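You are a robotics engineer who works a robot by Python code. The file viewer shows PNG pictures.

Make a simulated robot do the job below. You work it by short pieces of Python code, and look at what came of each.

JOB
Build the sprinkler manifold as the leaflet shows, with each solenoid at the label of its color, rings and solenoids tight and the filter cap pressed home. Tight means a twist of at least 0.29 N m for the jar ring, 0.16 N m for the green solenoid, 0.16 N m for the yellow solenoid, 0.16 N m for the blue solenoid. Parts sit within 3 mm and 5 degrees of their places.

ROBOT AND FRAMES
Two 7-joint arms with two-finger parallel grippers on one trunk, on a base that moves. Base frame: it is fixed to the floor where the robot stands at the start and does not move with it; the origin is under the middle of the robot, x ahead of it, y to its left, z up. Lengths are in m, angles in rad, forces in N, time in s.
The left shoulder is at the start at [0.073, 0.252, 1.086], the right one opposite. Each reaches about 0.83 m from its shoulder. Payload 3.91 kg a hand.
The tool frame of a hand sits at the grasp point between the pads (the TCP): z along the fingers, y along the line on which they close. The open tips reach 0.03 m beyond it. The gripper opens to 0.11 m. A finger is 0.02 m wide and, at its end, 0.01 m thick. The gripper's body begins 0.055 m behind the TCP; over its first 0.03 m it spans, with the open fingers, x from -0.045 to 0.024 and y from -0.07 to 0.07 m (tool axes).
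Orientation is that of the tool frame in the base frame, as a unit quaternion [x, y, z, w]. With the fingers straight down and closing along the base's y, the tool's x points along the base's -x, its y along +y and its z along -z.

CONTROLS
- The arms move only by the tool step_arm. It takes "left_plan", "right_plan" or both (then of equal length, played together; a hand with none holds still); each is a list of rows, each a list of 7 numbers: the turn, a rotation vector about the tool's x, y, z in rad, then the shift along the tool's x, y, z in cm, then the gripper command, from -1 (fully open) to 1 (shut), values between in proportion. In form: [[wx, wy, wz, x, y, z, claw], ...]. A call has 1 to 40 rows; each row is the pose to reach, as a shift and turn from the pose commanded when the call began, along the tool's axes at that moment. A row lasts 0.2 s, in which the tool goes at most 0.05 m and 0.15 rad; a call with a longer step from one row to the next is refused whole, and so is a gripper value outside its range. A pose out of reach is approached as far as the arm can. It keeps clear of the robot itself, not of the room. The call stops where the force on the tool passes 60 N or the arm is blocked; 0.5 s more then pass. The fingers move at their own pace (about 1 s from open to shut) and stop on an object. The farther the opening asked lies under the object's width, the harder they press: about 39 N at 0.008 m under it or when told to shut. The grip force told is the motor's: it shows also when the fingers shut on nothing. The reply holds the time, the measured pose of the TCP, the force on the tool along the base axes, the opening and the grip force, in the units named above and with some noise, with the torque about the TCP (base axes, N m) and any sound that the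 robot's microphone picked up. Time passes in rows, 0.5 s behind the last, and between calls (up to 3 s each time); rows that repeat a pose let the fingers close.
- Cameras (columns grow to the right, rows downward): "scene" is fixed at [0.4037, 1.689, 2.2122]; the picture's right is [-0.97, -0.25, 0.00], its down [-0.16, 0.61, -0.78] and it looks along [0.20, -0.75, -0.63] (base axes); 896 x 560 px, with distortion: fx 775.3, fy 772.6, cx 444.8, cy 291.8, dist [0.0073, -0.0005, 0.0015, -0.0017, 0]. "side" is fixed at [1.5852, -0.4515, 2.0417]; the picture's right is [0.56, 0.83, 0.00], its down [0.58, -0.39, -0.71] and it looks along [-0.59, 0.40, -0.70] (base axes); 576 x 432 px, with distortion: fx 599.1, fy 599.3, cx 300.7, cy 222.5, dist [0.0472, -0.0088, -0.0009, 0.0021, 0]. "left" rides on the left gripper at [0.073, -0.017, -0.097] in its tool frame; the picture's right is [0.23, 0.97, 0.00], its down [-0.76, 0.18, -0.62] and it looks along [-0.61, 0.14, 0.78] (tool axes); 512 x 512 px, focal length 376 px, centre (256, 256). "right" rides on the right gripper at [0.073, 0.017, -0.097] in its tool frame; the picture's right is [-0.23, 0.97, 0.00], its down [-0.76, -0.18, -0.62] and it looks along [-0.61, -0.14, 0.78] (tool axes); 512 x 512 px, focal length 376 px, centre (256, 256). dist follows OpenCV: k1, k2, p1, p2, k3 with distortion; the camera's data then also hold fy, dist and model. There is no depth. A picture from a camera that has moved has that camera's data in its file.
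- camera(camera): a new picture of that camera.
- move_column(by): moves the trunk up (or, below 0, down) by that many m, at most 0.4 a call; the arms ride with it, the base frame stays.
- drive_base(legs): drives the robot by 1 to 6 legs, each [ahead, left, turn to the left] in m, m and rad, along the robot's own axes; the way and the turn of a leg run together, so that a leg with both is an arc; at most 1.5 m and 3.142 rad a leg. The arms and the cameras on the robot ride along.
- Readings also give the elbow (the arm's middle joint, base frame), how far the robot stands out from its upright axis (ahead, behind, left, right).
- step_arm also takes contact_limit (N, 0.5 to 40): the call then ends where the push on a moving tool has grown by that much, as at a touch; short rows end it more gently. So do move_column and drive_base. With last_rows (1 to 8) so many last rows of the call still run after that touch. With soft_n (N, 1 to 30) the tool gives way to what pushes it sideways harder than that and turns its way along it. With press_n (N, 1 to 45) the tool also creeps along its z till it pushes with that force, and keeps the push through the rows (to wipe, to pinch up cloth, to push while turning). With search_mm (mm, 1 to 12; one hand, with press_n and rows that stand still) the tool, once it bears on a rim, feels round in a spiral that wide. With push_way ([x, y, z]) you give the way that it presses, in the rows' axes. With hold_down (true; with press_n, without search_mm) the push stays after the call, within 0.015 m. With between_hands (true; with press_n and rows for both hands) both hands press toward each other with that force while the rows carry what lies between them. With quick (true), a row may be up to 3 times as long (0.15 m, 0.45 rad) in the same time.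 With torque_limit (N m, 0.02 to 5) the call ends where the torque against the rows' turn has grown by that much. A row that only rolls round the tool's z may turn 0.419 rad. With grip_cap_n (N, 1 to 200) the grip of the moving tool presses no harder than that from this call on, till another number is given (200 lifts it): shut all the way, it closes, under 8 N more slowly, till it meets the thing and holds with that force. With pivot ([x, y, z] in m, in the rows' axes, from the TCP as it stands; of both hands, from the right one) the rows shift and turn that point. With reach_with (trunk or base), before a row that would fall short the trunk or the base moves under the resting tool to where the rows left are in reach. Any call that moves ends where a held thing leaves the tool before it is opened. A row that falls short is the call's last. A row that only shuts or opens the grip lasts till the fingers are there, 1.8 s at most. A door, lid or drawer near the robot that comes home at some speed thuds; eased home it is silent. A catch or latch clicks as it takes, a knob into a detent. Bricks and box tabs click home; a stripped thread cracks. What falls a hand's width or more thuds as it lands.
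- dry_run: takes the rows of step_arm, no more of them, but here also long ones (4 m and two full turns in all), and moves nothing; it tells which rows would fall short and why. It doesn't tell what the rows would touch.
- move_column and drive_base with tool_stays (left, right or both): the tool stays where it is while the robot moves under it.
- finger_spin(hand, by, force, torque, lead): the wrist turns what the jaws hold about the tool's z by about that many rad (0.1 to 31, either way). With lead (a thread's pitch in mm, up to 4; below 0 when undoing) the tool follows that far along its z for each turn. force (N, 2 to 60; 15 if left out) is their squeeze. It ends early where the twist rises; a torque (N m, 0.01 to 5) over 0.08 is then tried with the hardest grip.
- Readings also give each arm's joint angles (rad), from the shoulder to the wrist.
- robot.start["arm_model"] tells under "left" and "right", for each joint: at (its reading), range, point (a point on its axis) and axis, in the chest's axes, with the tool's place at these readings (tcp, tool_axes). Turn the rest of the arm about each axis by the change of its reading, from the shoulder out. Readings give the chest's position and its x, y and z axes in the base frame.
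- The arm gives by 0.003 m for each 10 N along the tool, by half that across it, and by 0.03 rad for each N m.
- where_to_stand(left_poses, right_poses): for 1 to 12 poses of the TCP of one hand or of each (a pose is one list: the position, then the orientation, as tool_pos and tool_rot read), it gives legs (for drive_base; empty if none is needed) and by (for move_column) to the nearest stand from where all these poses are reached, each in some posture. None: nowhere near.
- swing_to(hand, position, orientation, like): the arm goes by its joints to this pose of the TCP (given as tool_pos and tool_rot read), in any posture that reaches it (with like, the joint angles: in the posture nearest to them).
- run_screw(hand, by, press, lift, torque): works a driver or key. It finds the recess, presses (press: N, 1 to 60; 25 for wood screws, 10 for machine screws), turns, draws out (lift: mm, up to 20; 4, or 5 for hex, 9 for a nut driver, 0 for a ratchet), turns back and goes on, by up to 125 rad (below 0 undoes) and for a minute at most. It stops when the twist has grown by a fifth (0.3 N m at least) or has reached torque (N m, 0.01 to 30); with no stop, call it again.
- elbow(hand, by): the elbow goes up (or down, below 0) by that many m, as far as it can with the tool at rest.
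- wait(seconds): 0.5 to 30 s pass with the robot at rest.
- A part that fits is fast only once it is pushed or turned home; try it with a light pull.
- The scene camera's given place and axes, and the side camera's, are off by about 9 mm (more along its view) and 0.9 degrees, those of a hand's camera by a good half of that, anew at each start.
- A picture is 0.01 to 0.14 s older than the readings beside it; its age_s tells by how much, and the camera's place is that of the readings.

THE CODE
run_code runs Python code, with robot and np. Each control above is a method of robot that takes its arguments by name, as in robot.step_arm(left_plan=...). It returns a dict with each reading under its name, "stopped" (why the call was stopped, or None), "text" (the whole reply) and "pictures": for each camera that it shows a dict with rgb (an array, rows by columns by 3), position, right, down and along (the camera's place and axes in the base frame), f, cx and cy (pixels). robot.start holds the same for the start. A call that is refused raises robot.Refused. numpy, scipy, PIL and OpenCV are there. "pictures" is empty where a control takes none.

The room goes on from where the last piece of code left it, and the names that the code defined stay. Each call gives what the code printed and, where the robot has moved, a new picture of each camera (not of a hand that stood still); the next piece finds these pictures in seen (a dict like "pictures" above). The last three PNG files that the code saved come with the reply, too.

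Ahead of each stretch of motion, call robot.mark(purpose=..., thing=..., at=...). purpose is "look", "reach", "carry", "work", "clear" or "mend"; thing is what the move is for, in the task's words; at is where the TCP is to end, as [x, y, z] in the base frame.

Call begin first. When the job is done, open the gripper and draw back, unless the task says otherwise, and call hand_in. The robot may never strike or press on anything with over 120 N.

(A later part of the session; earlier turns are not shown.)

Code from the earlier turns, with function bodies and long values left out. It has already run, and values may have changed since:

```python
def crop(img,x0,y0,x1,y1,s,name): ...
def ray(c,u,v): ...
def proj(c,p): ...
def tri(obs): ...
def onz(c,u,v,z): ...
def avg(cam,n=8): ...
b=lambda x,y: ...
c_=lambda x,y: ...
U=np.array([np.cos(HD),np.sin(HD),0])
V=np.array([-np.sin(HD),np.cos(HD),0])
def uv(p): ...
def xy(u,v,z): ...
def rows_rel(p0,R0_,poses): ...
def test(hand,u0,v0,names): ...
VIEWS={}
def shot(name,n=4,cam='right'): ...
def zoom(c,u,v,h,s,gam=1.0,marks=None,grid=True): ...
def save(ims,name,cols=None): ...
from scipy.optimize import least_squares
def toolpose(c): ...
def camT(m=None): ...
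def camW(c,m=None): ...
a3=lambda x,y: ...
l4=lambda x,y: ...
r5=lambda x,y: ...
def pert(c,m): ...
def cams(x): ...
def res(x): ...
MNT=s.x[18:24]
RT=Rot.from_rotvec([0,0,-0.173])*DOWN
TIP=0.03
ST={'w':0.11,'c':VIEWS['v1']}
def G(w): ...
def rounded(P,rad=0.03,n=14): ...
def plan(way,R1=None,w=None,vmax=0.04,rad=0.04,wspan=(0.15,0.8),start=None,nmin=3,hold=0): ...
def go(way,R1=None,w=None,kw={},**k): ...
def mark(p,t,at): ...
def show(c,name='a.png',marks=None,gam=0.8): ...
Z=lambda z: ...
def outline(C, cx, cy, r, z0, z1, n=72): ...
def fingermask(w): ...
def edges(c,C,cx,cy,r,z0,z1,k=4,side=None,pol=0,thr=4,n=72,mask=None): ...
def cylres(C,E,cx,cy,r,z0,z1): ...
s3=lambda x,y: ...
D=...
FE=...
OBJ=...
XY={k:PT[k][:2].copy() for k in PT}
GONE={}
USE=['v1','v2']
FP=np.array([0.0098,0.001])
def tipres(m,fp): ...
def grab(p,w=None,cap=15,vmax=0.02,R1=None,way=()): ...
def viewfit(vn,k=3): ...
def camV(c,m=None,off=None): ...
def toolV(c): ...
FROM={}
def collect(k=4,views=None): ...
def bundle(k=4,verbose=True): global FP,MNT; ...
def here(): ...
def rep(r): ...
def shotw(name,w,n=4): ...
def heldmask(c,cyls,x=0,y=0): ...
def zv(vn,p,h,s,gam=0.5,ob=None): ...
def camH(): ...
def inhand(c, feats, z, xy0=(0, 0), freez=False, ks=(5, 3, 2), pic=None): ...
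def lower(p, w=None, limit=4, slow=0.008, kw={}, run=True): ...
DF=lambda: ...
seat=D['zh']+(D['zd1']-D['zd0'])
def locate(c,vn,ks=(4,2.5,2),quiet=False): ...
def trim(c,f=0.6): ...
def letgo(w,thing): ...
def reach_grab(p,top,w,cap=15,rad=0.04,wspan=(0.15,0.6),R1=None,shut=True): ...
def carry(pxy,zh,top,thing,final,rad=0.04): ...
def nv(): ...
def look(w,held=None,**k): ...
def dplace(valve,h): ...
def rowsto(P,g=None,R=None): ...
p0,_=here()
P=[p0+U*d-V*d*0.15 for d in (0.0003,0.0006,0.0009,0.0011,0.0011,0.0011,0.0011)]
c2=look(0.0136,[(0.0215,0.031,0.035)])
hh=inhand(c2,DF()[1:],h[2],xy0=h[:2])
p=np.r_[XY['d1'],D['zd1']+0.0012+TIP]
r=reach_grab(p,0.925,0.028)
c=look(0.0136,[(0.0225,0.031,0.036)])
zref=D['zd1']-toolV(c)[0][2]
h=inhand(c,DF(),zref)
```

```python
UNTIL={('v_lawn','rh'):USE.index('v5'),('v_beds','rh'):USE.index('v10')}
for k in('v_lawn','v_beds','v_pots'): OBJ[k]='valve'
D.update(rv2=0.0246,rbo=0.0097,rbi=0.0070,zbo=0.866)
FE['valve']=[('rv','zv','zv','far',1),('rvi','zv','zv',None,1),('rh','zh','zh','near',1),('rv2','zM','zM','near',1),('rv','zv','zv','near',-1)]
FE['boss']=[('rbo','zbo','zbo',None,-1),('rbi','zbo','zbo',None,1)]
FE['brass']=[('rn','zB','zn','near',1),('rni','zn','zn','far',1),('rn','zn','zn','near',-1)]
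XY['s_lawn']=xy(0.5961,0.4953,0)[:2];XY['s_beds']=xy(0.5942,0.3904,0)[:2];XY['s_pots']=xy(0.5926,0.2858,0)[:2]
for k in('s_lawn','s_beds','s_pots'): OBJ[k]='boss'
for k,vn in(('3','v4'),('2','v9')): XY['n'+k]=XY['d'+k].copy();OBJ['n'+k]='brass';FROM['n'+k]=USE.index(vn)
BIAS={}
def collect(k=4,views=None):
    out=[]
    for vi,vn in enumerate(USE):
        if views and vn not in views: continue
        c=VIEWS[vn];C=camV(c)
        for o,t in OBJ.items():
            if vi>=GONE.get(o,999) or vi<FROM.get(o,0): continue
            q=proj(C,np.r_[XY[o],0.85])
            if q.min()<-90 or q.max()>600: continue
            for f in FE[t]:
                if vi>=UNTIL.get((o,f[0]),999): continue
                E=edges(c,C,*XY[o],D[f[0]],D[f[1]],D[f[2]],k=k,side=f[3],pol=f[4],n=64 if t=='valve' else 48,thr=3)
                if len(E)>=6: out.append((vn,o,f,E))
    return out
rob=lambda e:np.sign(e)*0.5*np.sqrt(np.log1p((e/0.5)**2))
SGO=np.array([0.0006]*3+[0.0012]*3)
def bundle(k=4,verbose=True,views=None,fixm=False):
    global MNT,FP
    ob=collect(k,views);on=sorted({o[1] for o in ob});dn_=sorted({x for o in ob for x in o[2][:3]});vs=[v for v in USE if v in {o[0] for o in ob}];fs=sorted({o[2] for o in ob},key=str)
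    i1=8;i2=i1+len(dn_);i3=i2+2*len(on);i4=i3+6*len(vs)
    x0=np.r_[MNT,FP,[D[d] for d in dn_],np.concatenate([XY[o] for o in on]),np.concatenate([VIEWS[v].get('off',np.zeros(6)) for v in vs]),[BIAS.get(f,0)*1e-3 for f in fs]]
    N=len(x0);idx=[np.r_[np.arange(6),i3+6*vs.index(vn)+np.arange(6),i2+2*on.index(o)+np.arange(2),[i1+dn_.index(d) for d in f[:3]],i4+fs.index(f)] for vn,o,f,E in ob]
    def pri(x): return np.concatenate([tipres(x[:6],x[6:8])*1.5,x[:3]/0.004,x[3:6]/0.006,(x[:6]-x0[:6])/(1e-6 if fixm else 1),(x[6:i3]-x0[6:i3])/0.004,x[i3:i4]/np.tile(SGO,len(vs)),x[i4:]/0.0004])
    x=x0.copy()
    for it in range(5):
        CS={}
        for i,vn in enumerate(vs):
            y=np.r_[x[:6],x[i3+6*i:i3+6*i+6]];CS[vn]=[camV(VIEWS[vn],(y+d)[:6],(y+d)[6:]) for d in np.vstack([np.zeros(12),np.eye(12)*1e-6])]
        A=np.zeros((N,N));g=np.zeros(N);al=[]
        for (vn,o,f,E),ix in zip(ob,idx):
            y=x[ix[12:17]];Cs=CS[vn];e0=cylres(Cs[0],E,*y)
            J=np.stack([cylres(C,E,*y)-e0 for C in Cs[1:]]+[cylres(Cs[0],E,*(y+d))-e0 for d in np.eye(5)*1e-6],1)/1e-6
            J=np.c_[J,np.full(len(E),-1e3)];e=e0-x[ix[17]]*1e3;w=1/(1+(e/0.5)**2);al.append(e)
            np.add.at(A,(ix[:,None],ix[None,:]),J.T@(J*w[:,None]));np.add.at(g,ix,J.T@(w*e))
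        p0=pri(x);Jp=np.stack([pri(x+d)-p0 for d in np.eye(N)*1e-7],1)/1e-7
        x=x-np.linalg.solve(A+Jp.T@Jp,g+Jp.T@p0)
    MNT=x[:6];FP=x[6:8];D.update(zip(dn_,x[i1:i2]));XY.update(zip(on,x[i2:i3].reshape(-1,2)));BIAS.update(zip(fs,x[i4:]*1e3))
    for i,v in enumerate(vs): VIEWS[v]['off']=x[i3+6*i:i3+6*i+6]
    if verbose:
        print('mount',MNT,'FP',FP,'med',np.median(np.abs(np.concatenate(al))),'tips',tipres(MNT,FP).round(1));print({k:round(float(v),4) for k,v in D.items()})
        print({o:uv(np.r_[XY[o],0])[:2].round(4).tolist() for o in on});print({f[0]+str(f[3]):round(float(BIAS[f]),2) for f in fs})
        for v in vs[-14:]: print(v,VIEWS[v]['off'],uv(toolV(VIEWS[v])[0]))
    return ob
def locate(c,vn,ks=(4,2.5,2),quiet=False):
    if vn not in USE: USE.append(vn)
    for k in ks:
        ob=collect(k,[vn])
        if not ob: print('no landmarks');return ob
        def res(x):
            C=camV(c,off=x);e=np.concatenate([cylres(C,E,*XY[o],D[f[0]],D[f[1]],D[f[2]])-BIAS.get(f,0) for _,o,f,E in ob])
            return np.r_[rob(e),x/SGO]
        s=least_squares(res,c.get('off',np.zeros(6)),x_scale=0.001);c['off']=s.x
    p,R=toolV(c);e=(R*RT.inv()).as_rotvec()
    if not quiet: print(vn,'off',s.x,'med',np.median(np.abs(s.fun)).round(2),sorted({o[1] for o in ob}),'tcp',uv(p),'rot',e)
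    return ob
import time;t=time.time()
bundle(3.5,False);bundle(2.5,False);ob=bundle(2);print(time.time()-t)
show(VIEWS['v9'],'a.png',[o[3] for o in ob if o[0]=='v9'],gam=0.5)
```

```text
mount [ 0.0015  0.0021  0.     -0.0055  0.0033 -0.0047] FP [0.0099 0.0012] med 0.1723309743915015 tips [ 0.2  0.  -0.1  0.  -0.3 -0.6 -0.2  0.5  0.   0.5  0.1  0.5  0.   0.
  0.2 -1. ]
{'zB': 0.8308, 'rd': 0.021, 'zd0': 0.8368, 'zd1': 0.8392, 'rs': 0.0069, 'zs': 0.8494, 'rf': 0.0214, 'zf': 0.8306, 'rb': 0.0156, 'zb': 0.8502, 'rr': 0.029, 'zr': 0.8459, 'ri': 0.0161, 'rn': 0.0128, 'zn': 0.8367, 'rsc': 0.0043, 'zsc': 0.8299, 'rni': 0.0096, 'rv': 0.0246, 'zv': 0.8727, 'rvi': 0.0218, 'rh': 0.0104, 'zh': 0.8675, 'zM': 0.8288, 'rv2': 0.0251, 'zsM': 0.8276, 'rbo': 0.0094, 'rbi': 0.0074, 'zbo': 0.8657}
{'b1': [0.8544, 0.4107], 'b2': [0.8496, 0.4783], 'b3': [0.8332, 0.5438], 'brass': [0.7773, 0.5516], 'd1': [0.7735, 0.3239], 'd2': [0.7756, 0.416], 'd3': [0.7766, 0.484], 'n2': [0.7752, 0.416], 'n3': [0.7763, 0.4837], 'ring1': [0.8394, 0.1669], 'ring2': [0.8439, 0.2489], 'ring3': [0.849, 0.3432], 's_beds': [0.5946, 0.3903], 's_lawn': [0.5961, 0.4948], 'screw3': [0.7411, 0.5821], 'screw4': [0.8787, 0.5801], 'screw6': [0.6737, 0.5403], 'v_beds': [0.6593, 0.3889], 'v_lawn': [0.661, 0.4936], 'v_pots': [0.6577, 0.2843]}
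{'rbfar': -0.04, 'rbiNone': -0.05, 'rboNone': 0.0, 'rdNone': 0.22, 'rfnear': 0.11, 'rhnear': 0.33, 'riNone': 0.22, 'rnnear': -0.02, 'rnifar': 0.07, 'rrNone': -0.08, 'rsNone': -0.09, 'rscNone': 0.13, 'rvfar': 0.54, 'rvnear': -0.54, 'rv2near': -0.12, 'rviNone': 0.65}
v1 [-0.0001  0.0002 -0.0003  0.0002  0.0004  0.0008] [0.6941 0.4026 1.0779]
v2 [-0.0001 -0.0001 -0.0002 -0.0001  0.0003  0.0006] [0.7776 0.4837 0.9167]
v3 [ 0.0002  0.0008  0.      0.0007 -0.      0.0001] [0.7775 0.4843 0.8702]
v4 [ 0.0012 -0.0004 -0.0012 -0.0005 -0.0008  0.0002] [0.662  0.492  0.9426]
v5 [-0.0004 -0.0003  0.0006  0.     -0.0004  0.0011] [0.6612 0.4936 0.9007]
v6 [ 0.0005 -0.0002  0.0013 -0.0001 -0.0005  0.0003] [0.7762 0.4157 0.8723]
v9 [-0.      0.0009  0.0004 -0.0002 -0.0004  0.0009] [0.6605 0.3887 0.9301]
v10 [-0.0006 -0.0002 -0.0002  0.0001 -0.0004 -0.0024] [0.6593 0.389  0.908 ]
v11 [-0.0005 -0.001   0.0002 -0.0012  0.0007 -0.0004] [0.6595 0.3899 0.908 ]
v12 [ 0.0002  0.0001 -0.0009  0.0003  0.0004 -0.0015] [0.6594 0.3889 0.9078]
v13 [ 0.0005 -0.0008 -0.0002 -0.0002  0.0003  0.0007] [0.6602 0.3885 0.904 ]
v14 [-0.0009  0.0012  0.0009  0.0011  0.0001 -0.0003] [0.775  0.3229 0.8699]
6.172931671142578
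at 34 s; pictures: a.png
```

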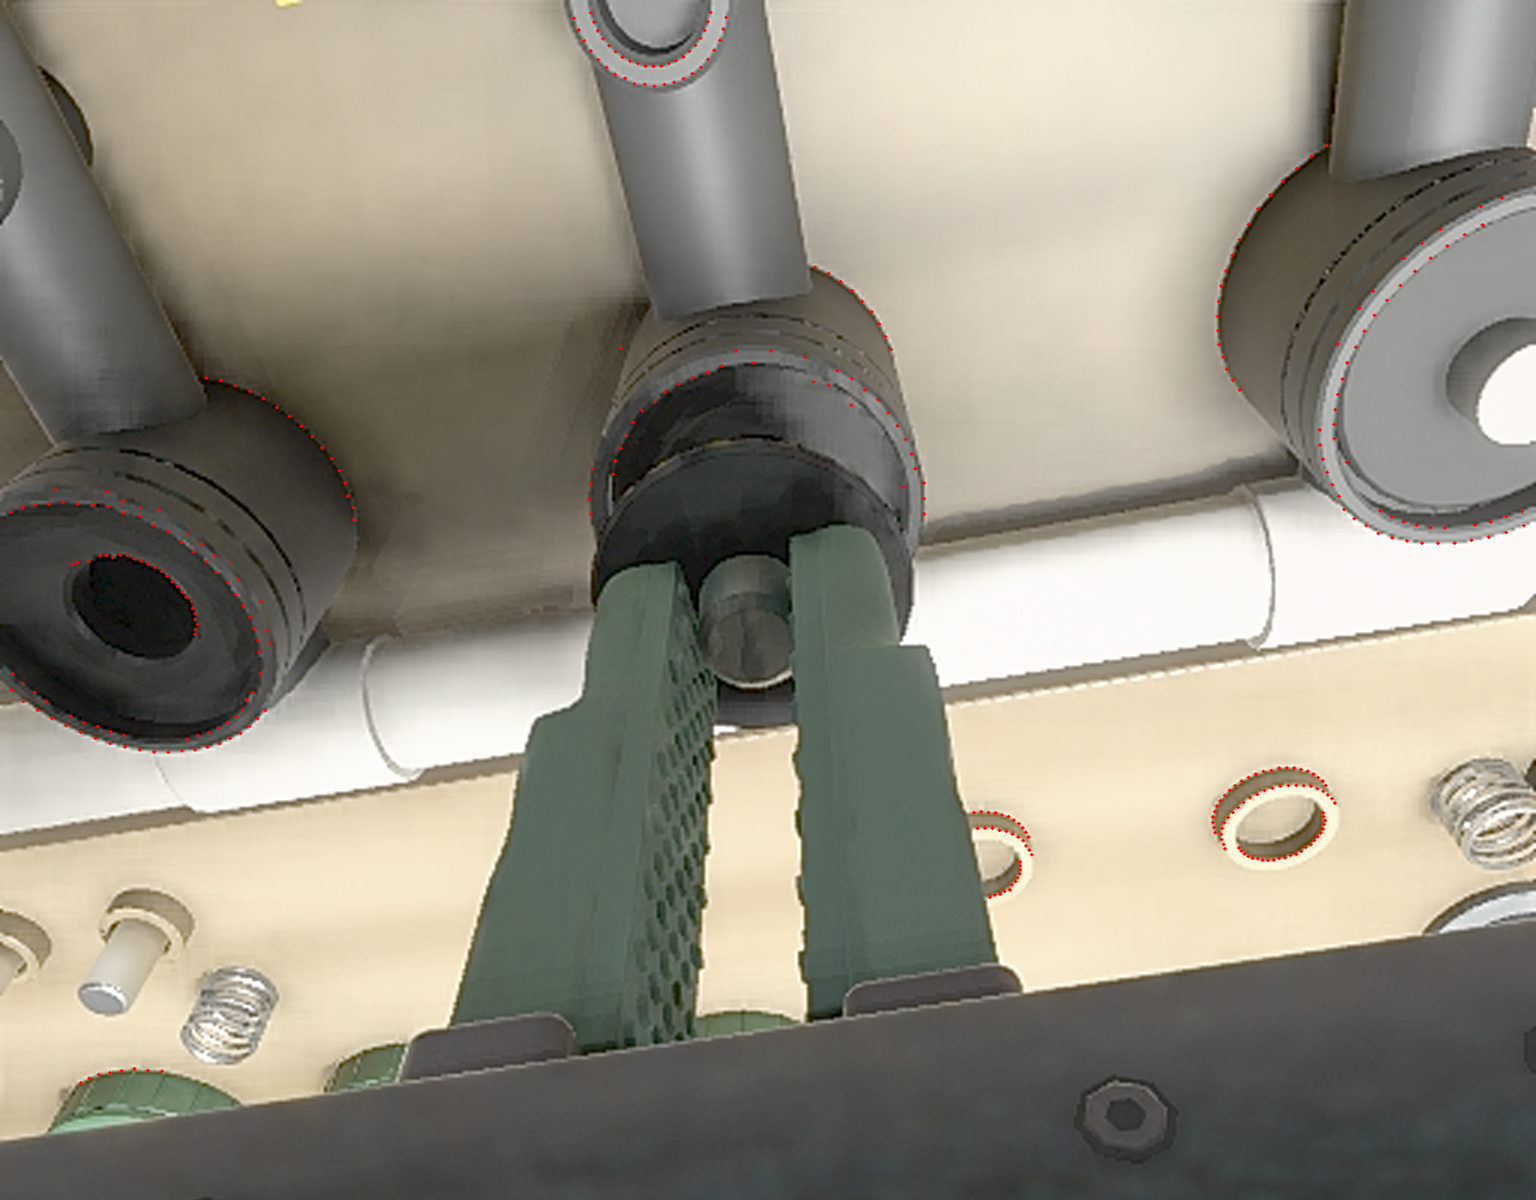

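```python
DF=lambda:[(D['rd']+0.0001,D['zd0']-D['zd1'],0,None,0),(D['rs'],0,D['zs']-D['zd1'],None,-1)]
for g_,vs,valve in(('v3',['v5'],'v_lawn'),('v6',['v10','v11','v12','v13'],'v_beds')):
    hz=inhand(VIEWS[g_],DF(),D['zd1']-toolV(VIEWS[g_])[0][2])
    for v in vs:
        p,R=toolV(VIEWS[v]);print(v,uv(p+(R*RT.inv()).apply(hz)-np.r_[XY[valve],D['zv']]))
c=VIEWS['v14'];h=inhand(c,DF(),D['zd1']-toolV(c)[0][2])
seat=D['zh']+0.0022
p=np.r_[XY['v_pots'],seat]-h
carry(p[:2],p[2]+0.017,p[2]+0.036,'diaphragm',p)
c=look(0.0136,[(0.0225,0.031,0.035)]);h2=inhand(c,DF(),h[2],xy0=h[:2])
def partpos(c,h):
    p,R=toolV(c);return p+(R*RT.inv()).apply(h)
print('part - seat',uv(partpos(c,h2)-np.r_[XY['v_pots'],seat]))
show(c,'a.png',[o[3] for o in c['ob']],gam=0.5)
```

```text
in hand uvz [-0.0006  0.0003 -0.031 ] n [38, 33] med 0.16
v5 [-0.0006  0.0004 -0.0031]
in hand uvz [-0.0005  0.0003 -0.0331] n [41, 34] med 0.16
v10 [-0.0005  0.0003  0.0021]
v11 [-0.0003  0.0011  0.0021]
v12 [-0.0004  0.0002  0.0019]
v13 [ 0.0004 -0.0003 -0.0018]
in hand uvz [-0.0014  0.0003 -0.0307] n [38, 32] med 0.18
t 35.9 stop None | tcp uv [0.6567 0.2843 0.9157] rd [0.6573 0.2828 0.9169] rot [-0.001  -0.0006  0.0023] w 0.0128 gf 15.0 F [-0.7, -0.2, -0.2] T [-0.03, -0.02, -0.01]
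   q [2.112, 0.939, -1.513, 2.306, -1.525, 1.616, -1.773] ["right joints allow a turn about the tool's z of: [4.712, -1.222]"]
v15 off [ 0.0006 -0.0006  0.002   0.0001 -0.0017 -0.0014] med 0.21 ['n2', 's_pots', 'v_beds', 'v_pots'] tcp [0.6576 0.2837 0.9178] rot [-0.0008 -0.0023  0.0009]
in hand uvz [-0.0015  0.0002 -0.0307] n [41, 32] med 0.18
part - seat [-0.0016 -0.0003  0.0174]
at 36 s; pictures: scene, right, side, a.png
```

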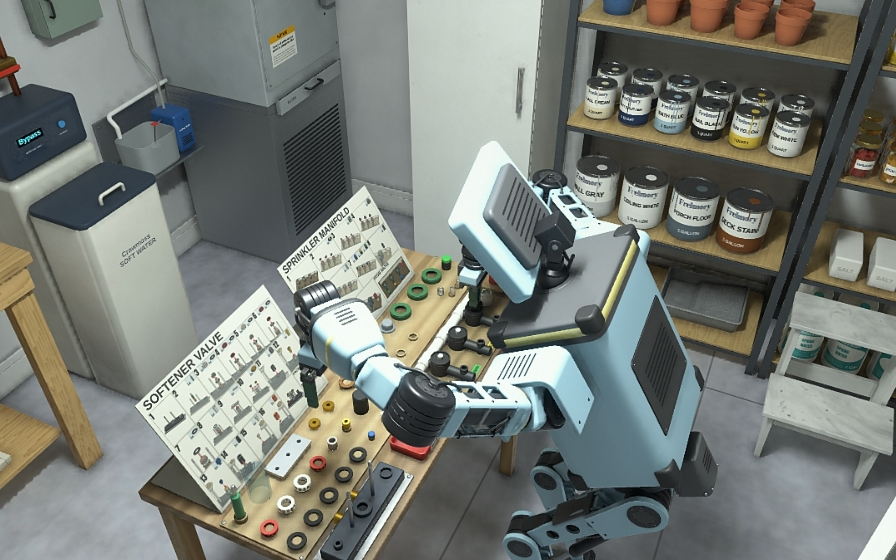

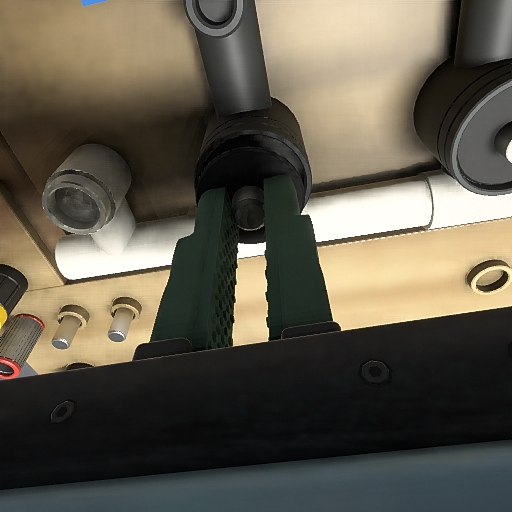

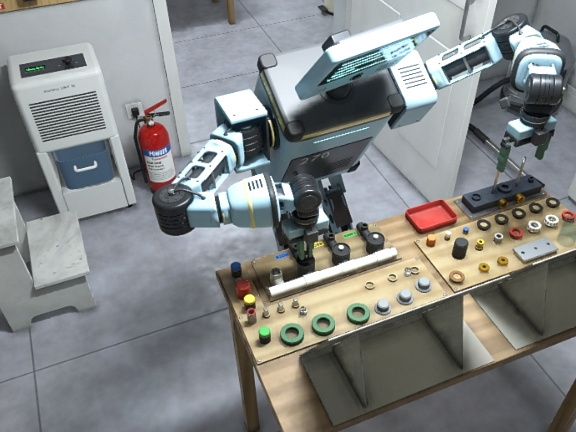

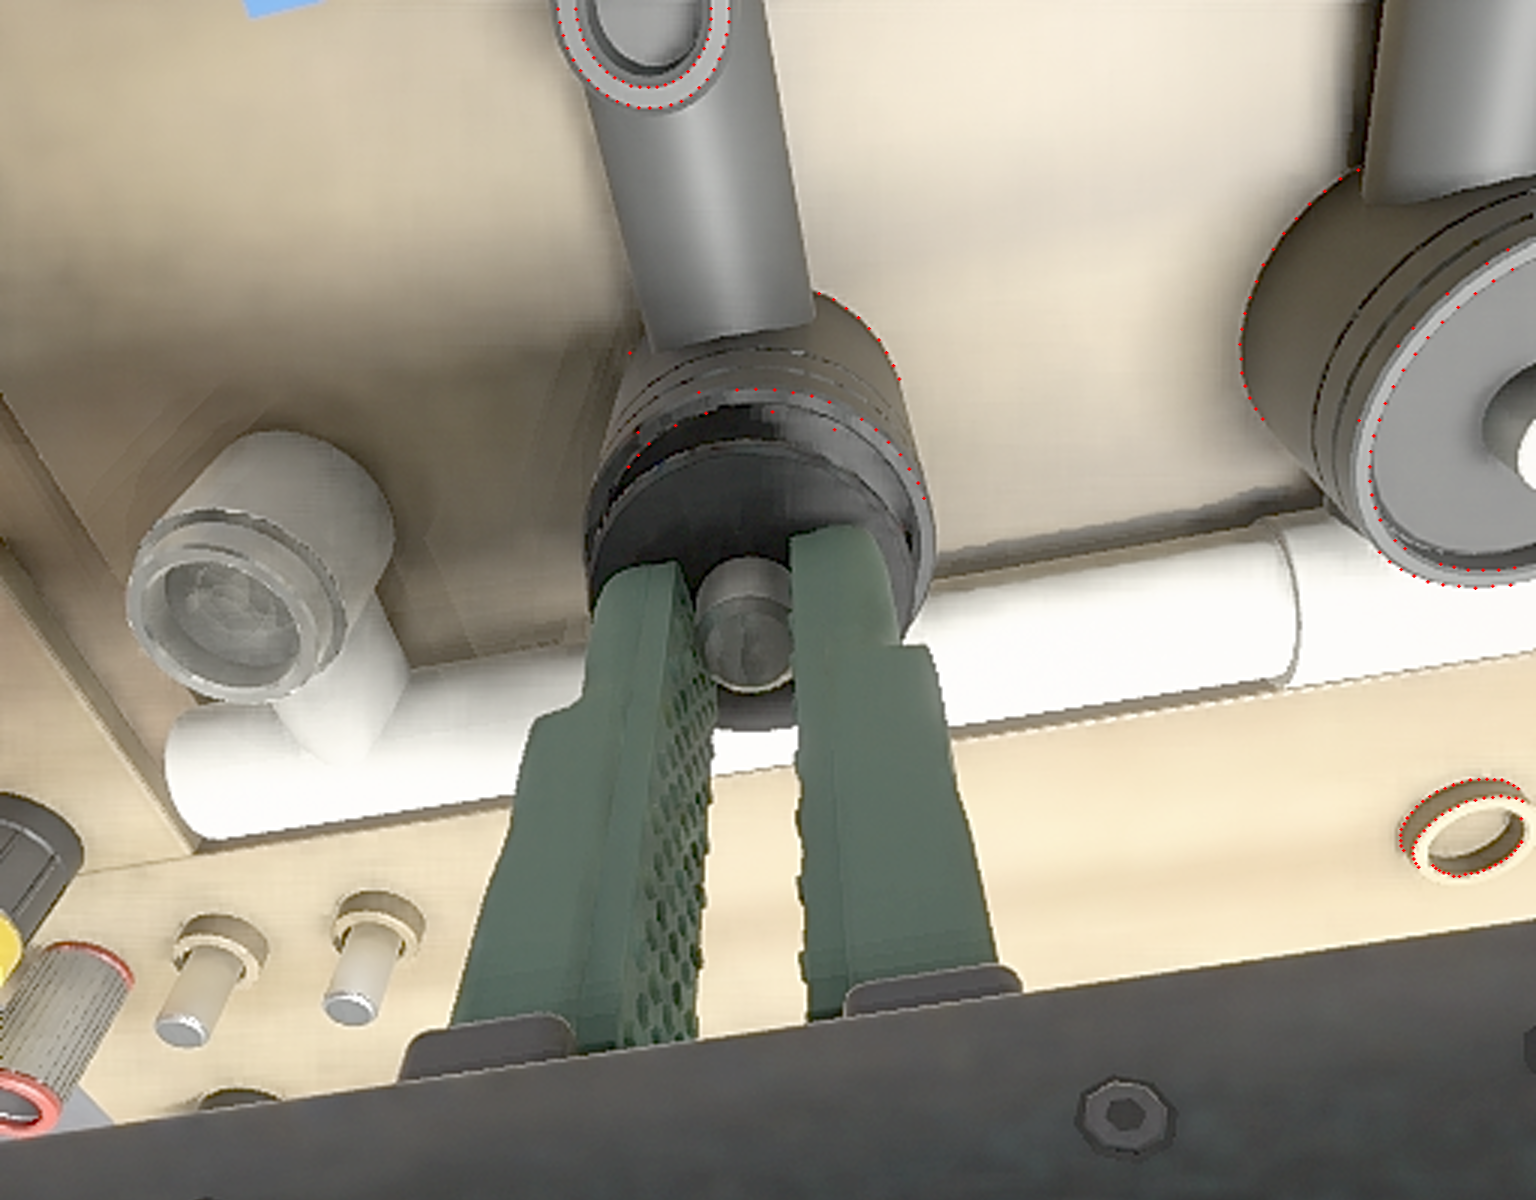

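```python
bundle(2.5,False);bundle(2,False)
h=inhand(VIEWS['v14'],DF(),D['zd1']-toolV(VIEWS['v14'])[0][2]);h2=inhand(c,DF(),h[2],xy0=h[:2])
seat=D['zh']+0.0022
e=partpos(c,h2)-np.r_[XY['v_pots'],seat];print('part - seat',uv(e),MNT)
AIM=0.0005*U-0.0003*V
p=toolV(c)[0]-e+AIM
mark('carry','diaphragm',p)
r=lower(p-Z(0.0005),limit=5)
c2=look(0.0136,[(0.0215,0.031,0.035)]);print('part - seat',uv(partpos(c2,h2)-np.r_[XY['v_pots'],seat]))
save([zoom(c2,251,195,70,8,0.45)],'a.png')
```

```text
in hand uvz [-0.0017  0.0004 -0.0303] n [39, 31] med 0.17
in hand uvz [-0.0018  0.0003 -0.0303] n [44, 32] med 0.21
part - seat [-0.0012 -0.0004  0.0174] [ 0.0019  0.0021 -0.0001 -0.007   0.0035 -0.0034]
t 37.8 stop stopped in row 7 (right hand): the force on the tool changed by as much as was asked; the commanded pose now lies on the row's line, as far along as the tool got | tcp uv [0.6598 0.2834 0.905 ] rd [0.6587 0.2827 0.9054] rot [-0.0004 -0.0025  0.0003] w 0.0128 gf 15.3 F [-0.8, 0.4, -0.4] T [0.0, 0.03, 0.0]
   q [2.086, 0.937, -1.525, 2.3, -1.562, 1.6, -1.778] ["right joints allow a turn about the tool's z of: [4.712, -1.222]", "stopped in row 7 (right hand): the force on the tool changed by as much as was asked; the commanded pose now lies on the row's line, as far along as the tool got"]
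v16 off [0.0002 0.0007 0.0002 0.0002 0.0002 0.0007] med 0.17 ['n2', 's_pots', 'v_beds', 'v_pots'] tcp [0.6598 0.2841 0.9052] rot [-0.0002 -0.0023  0.0011]
part - seat [ 0.0008 -0.0002  0.0052]
at 38 s; pictures: scene, right, side, a.png
```

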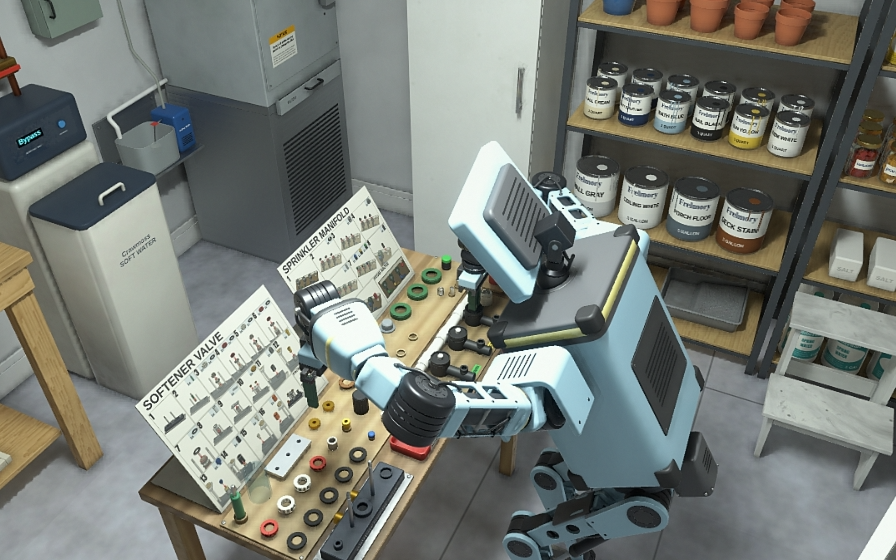

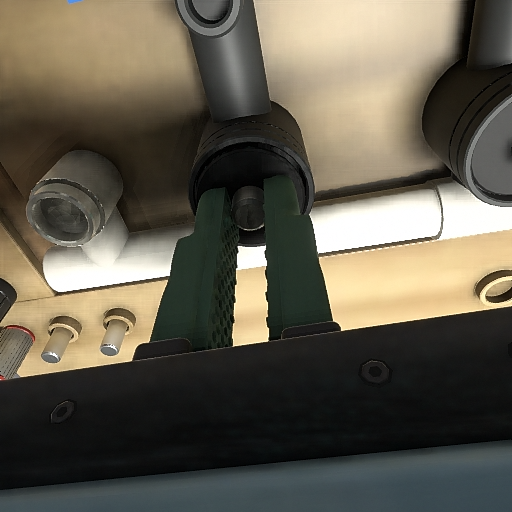

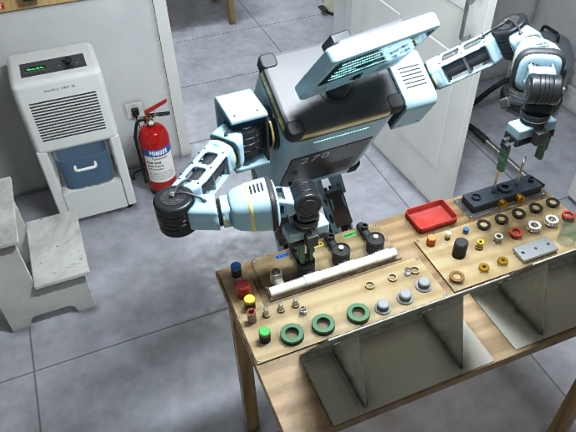

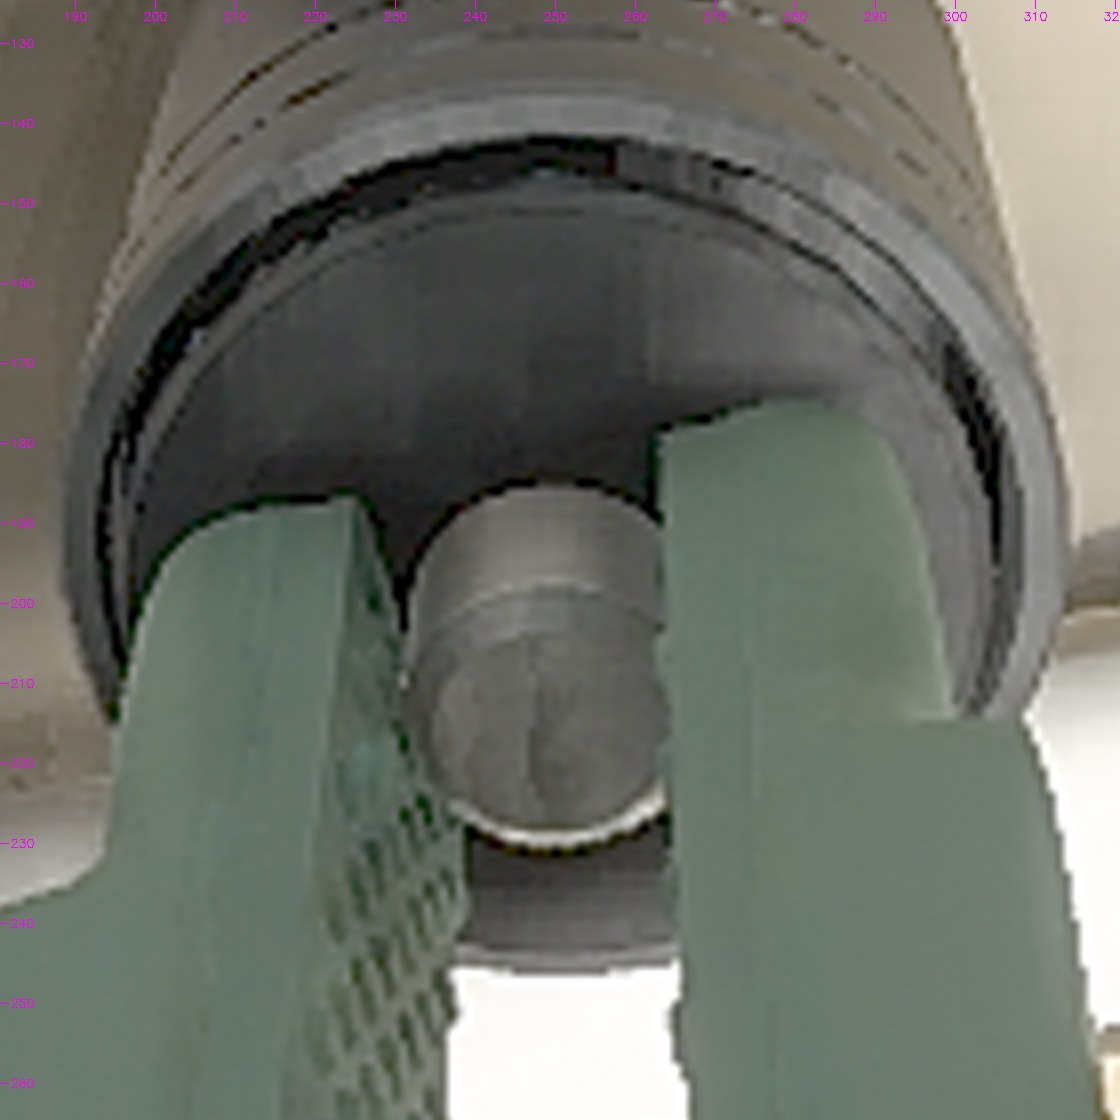

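```python
def slidein(e,push=3.5,extra=0.0003,nstill=4,**kw):
    p0,_=here();d=-np.r_[e[:2],0];L=np.linalg.norm(d);d=d*(1+extra/L) if L>0.0002 else d
    P=[p0+d*f for f in (0.35,0.7,1.0)]+[p0+d]*nstill
    r=robot.step_arm(right_plan=rowsto(P),press_n=push,**kw);rep(r);return r
e=partpos(c2,h2)-np.r_[XY['v_pots'],seat]
r=slidein(e,extra=0.0002,nstill=5)
c2=look(0.0136,[(0.0215,0.031,0.035)]);print('part - seat',uv(partpos(c2,h2)-np.r_[XY['v_pots'],seat]))
save([zoom(c2,251,195,70,8,0.45)],'a.png')
```

```text
t 39.5 stop None | tcp uv [0.6592 0.2833 0.901 ] rd [0.6589 0.2825 0.9002] rot [ 0.     -0.0019  0.0016] w 0.0128 gf 15.3 F [-0.7, -0.1, 2.8] T [0.03, 0.0, 0.0]
   q [2.073, 0.937, -1.531, 2.304, -1.576, 1.593, -1.777] ["right joints allow a turn about the tool's z of: [4.712, -1.222]"]
v17 off [ 0.0001  0.0013 -0.0006  0.0004  0.0002 -0.0001] med 0.16 ['n2', 's_pots', 'v_beds', 'v_pots'] tcp [0.659  0.2846 0.9004] rot [ 0.0004 -0.0017  0.0015]
part - seat [-0.      0.0002  0.0004]
at 40 s; pictures: scene, right, side, a.png
```

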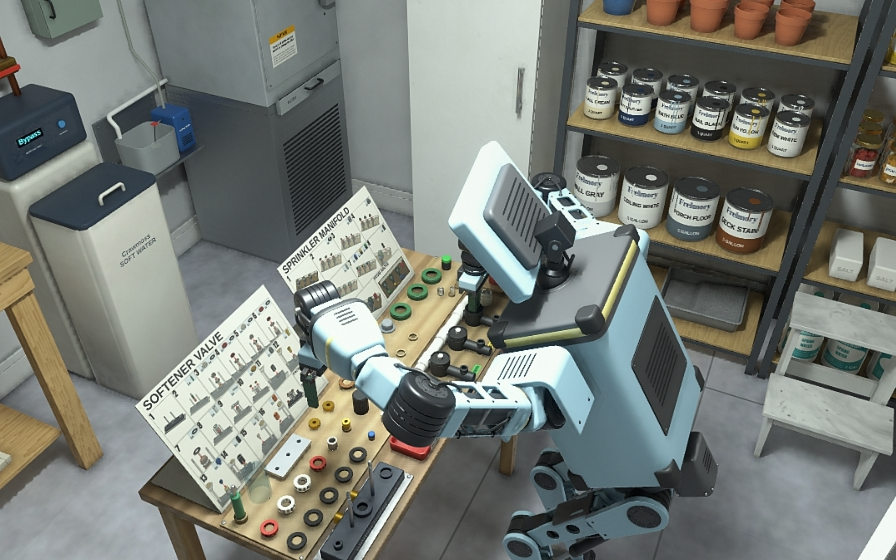

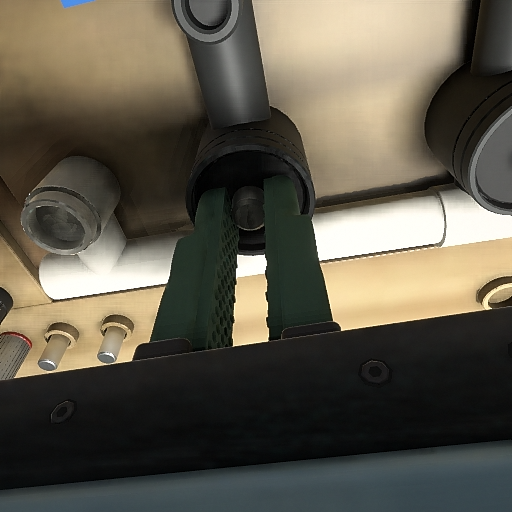

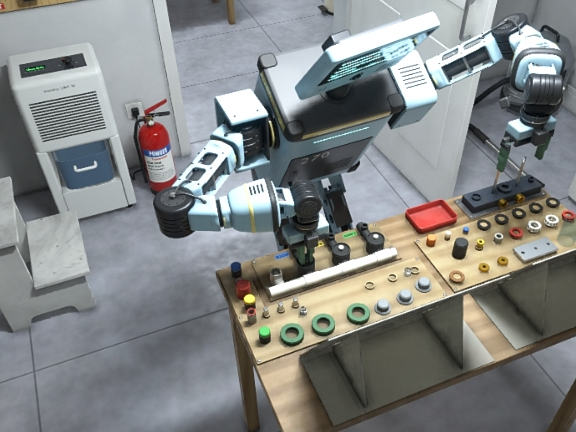

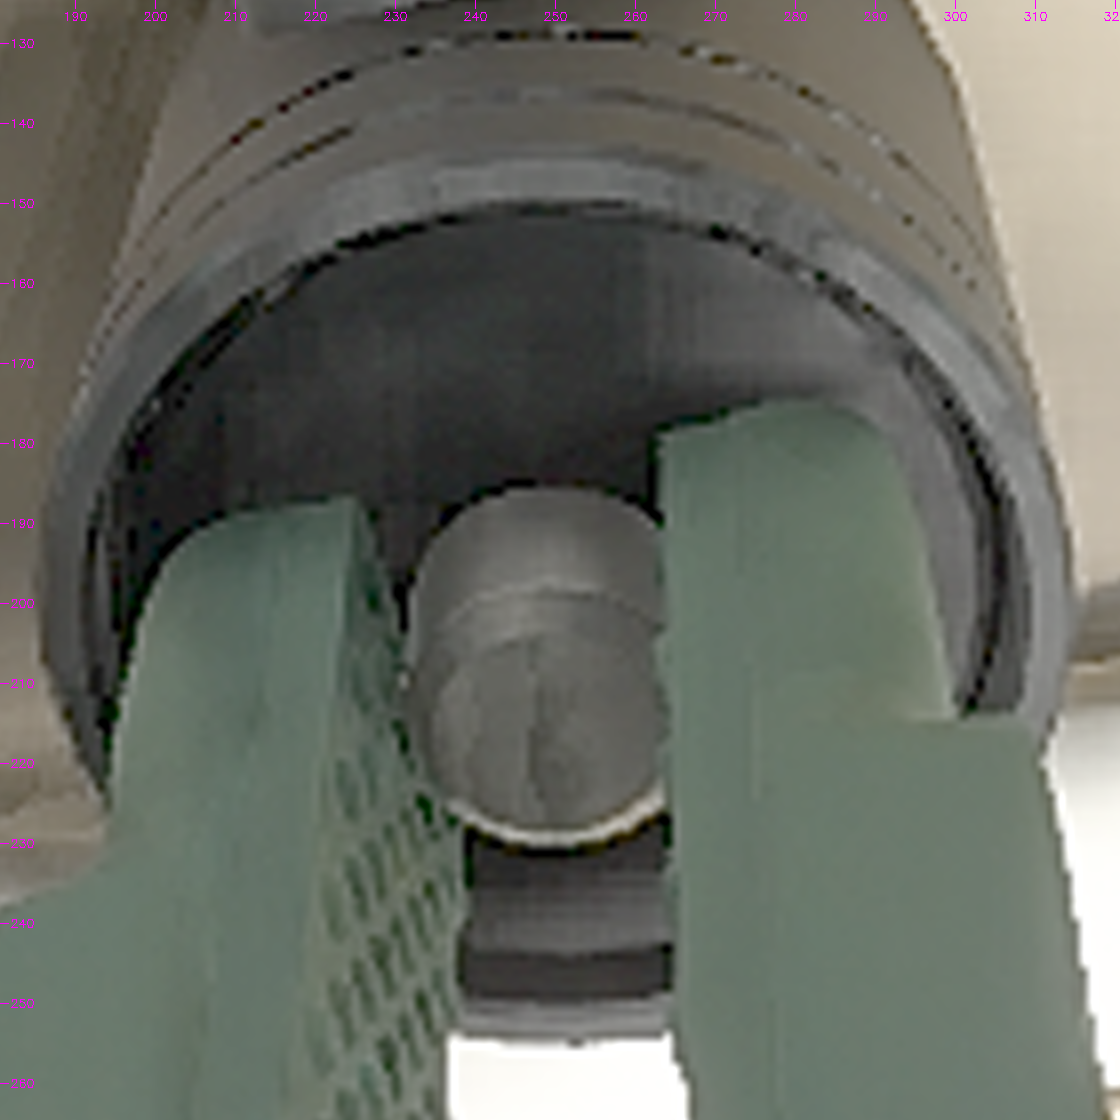

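```python
UNTIL[('v_pots','rh')]=USE.index('v15')
def fitobj(views,xy0,feats,par,ks=(5,3,2),free=None,pic=None,h=40,s=6):
    # feats: (r,z0,z1,side,pol) naming keys of par or of D
    free=list(par) if free is None else free;P=dict(D);P.update(par);x=np.r_[xy0,[P[k] for k in free]];x00=x.copy()
    for k in ks:
        P.update(zip(free,x[2:]))
        ob=[(v,camV(VIEWS[v]),f,edges(VIEWS[v],camV(VIEWS[v]),x[0],x[1],P[f[0]],P[f[1]],P[f[2]],k=k,side=f[3],pol=f[4],n=60,thr=3)) for v in views for f in feats]
        ob=[o for o in ob if len(o[3])>3]
        def res(x):
            Q=dict(P);Q.update(zip(free,x[2:]))
            return np.r_[rob(np.concatenate([cylres(C,E,x[0],x[1],Q[f[0]],Q[f[1]],Q[f[2]]) for v,C,f,E in ob])),(x-x00)/0.004]
        so=least_squares(res,x,x_scale=0.001);x=so.x
    P.update(zip(free,x[2:]));print(uv(np.r_[x[:2],0])[:2],{k:round(float(P[k]),4) for k in free},'med',np.median(np.abs(so.fun)).round(2),'n',len(so.fun))
    ims=[]
    for v in views:
        C=camV(VIEWS[v]);q=proj(C,np.r_[x[:2],(P[feats[0][1]]+P[feats[0][2]])/2]);ims.append(zoom(VIEWS[v],q[0],q[1],h,s,0.7,[outline(C,x[0],x[1],P[f[0]],P[f[1]],P[f[2]],36)[0] for f in feats],grid=False))
    return x[:2],{k:P[k] for k in free},ims
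SF=[('rsp','zB','zsp',None,0)]
XY['spA'],pa,i1=fitobj(['v2','v3','v4'],xy(0.779,0.5285,0)[:2],SF,dict(rsp=0.0093,zsp=0.848))
XY['spB'],pb,i2=fitobj(['v14','v9','v1'],xy(0.787,0.2195,0)[:2],SF,pa)
XY['spC'],pc,i3=fitobj(['v0'],xy(0.632,0.1034,0)[:2],SF,pa,free=[])
save(i1+i2+i3,'a.png',3)
```

```text
[0.7783 0.5287] {'rsp': 0.0085, 'zsp': 0.848} med 0.34 n 141
[0.787  0.2183] {'rsp': 0.0085, 'zsp': 0.8464} med 0.38 n 99
[0.6303 0.1026] {} med 0.3 n 54
at 40 s; pictures: a.png
```

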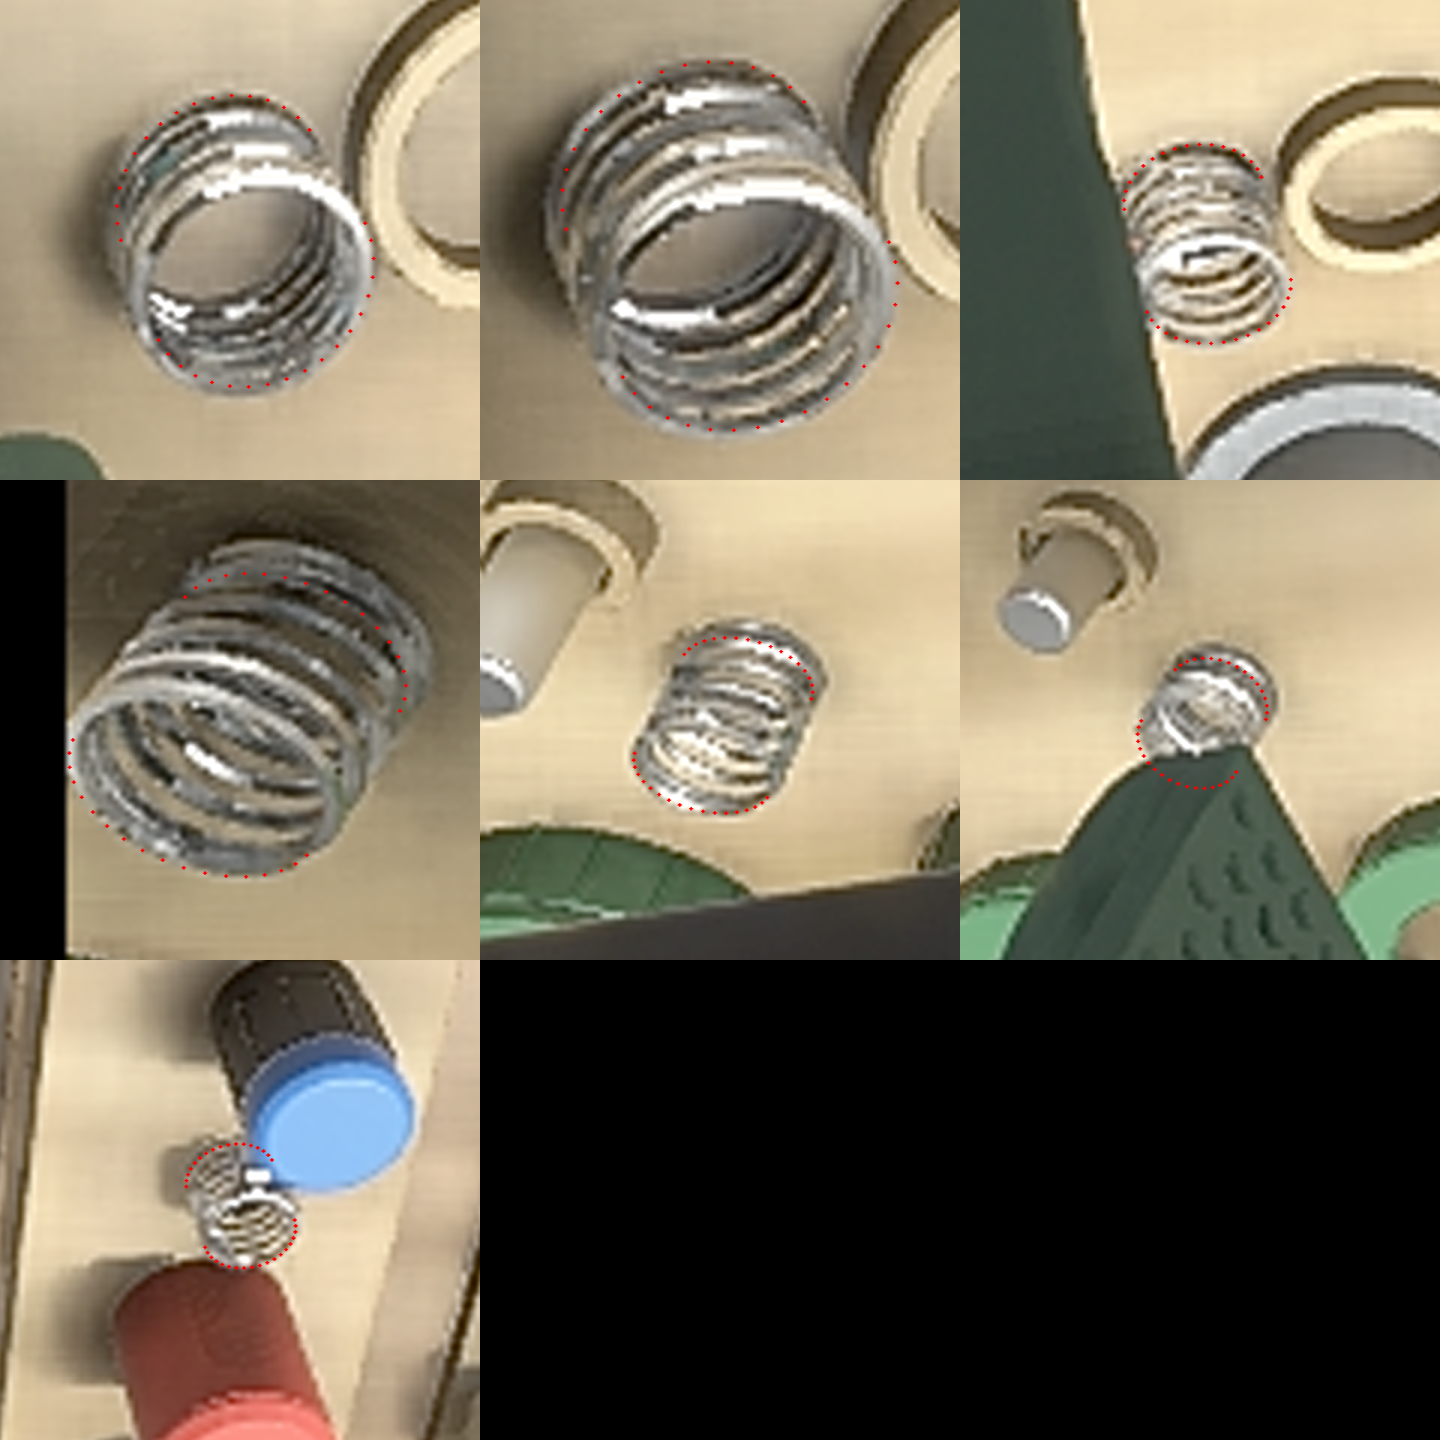

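```python
def tile(v,xy_,zmid,pts_,off,h=40,s=6):
    q=proj(camV(VIEWS[v]),np.r_[xy_,zmid]);o=np.round(q)-h
    return (v,o-0.5+(np.array(pts_,float)-off+0.5)/s)
zA=(D['zB']+pa['zsp'])/2;zBm=(D['zB']+pb['zsp'])/2
TA=[tile('v2',XY['spA'],zA,[(232,93),(150,130),(108,205),(128,320),(170,372),(240,395),(330,357),(376,262),(345,192),(305,122)],(0,0)),
tile('v3',XY['spA'],zA,[(712,58),(600,105),(546,210),(590,355),(650,415),(730,437),(840,385),(895,275),(860,190),(800,92)],(480,0)),
tile('v4',XY['spA'],zA,[(1200,142),(1140,170),(1290,285),(1210,345),(1265,325),(1258,165)],(960,0))]
TB=[tile('v14',XY['spB'],zBm,[(268,538),(205,555),(370,565),(434,660),(415,715),(345,830),(250,876),(130,840),(70,755),(95,690)],(0,480)),
tile('v9',XY['spB'],zBm,[(750,619),(690,635),(828,680),(790,770),(715,815),(632,755),(655,700)],(480,480)),
tile('v1',XY['spB'],zBm,[(1215,643),(1279,698),(1138,728),(1170,665)],(960,480))]
def res(x): return np.concatenate([cylres(camV(VIEWS[v]),E,*x[:2],*x[4:]) for v,E in TA]+[cylres(camV(VIEWS[v]),E,*x[2:4],*x[4:]) for v,E in TB])
s=least_squares(res,np.r_[XY['spA'],XY['spB'],0.009,0.83,0.848],x_scale=0.001,loss='soft_l1',f_scale=0.5)
print(uv(np.r_[s.x[:2],0]),uv(np.r_[s.x[2:4],0]),s.x[4:],s.fun.round(1))
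XY['spA']=s.x[:2];XY['spB']=s.x[2:4];D['rsp'],D['zsp0'],D['zsp']=s.x[4:]
print({k:round(float(v),4) for k,v in D.items()})
p0,_=here()
for n_,z in(('spC',0.868),):
    p=np.r_[XY[n_],z];rows,_=plan([np.r_[p0[:2],0.93],np.r_[p[:2],0.93],p]);print(robot.dry_run(right_plan=rows)['text'])
P=[np.r_[XY['spC'],0.87],np.r_[XY['v_pots'],0.92],np.r_[XY['s_pots'],0.91],np.r_[XY['s_pots'],0.94],np.r_[XY['blue'],0.94],np.r_[XY['blue'],0.875],np.r_[XY['blue'],0.94],np.r_[XY['s_pots'],0.94],np.r_[XY['s_pots'],0.9],np.r_[XY['s_beds'],0.9],np.r_[XY['s_lawn'],0.9]]
print(robot.dry_run(right_plan=rowsto(P))['text'])
```

```text
[0.7789 0.5284 0.    ] [0.7857 0.2203 0.    ] [0.0091 0.8302 0.8471] [-0.3 -1.  -0.6  1.1 -0.4 -0.3 -0.3  0.2 -0.4  0.1 -0.4 -1.3 -0.   0.7
 -1.4 -0.4 -1.3 -0.4  0.1  0.3 -0.7 -1.8 -0.3 -0.  -0.2  0.1  0.5  0.4
  1.5  0.1  0.6  0.9  0.8  1.2 -0.3  0.2  0.3  0.3 -0.  -0.   1.2  0.4
  0.5  0.   0.   0.1  0.5]
{'zB': 0.8313, 'rd': 0.021, 'zd0': 0.8371, 'zd1': 0.8396, 'rs': 0.0069, 'zs': 0.8497, 'rf': 0.0214, 'zf': 0.8312, 'rb': 0.0156, 'zb': 0.8508, 'rr': 0.029, 'zr': 0.8464, 'ri': 0.0161, 'rn': 0.0128, 'zn': 0.8372, 'rsc': 0.0043, 'zsc': 0.8304, 'rni': 0.0096, 'rv': 0.0244, 'zv': 0.8731, 'rvi': 0.0218, 'rh': 0.0101, 'zh': 0.8675, 'zM': 0.8293, 'rv2': 0.025, 'zsM': 0.8281, 'rbo': 0.0094, 'rbi': 0.0074, 'zbo': 0.8657, 'rsp': 0.0091, 'zsp0': 0.8302, 'zsp': 0.8471}
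every row is in reach
right hand would fall short: row 3, 5, 8, 9, 10 (row 3: joint 4 at its end (1 is at the shoulder); short by 0.005 m and 0.0 rad; another posture of the arm reaches the last pose; with reach_with the robot looks for a place from which the rows are in reach)
at 40 s; pictures: scene, side
```

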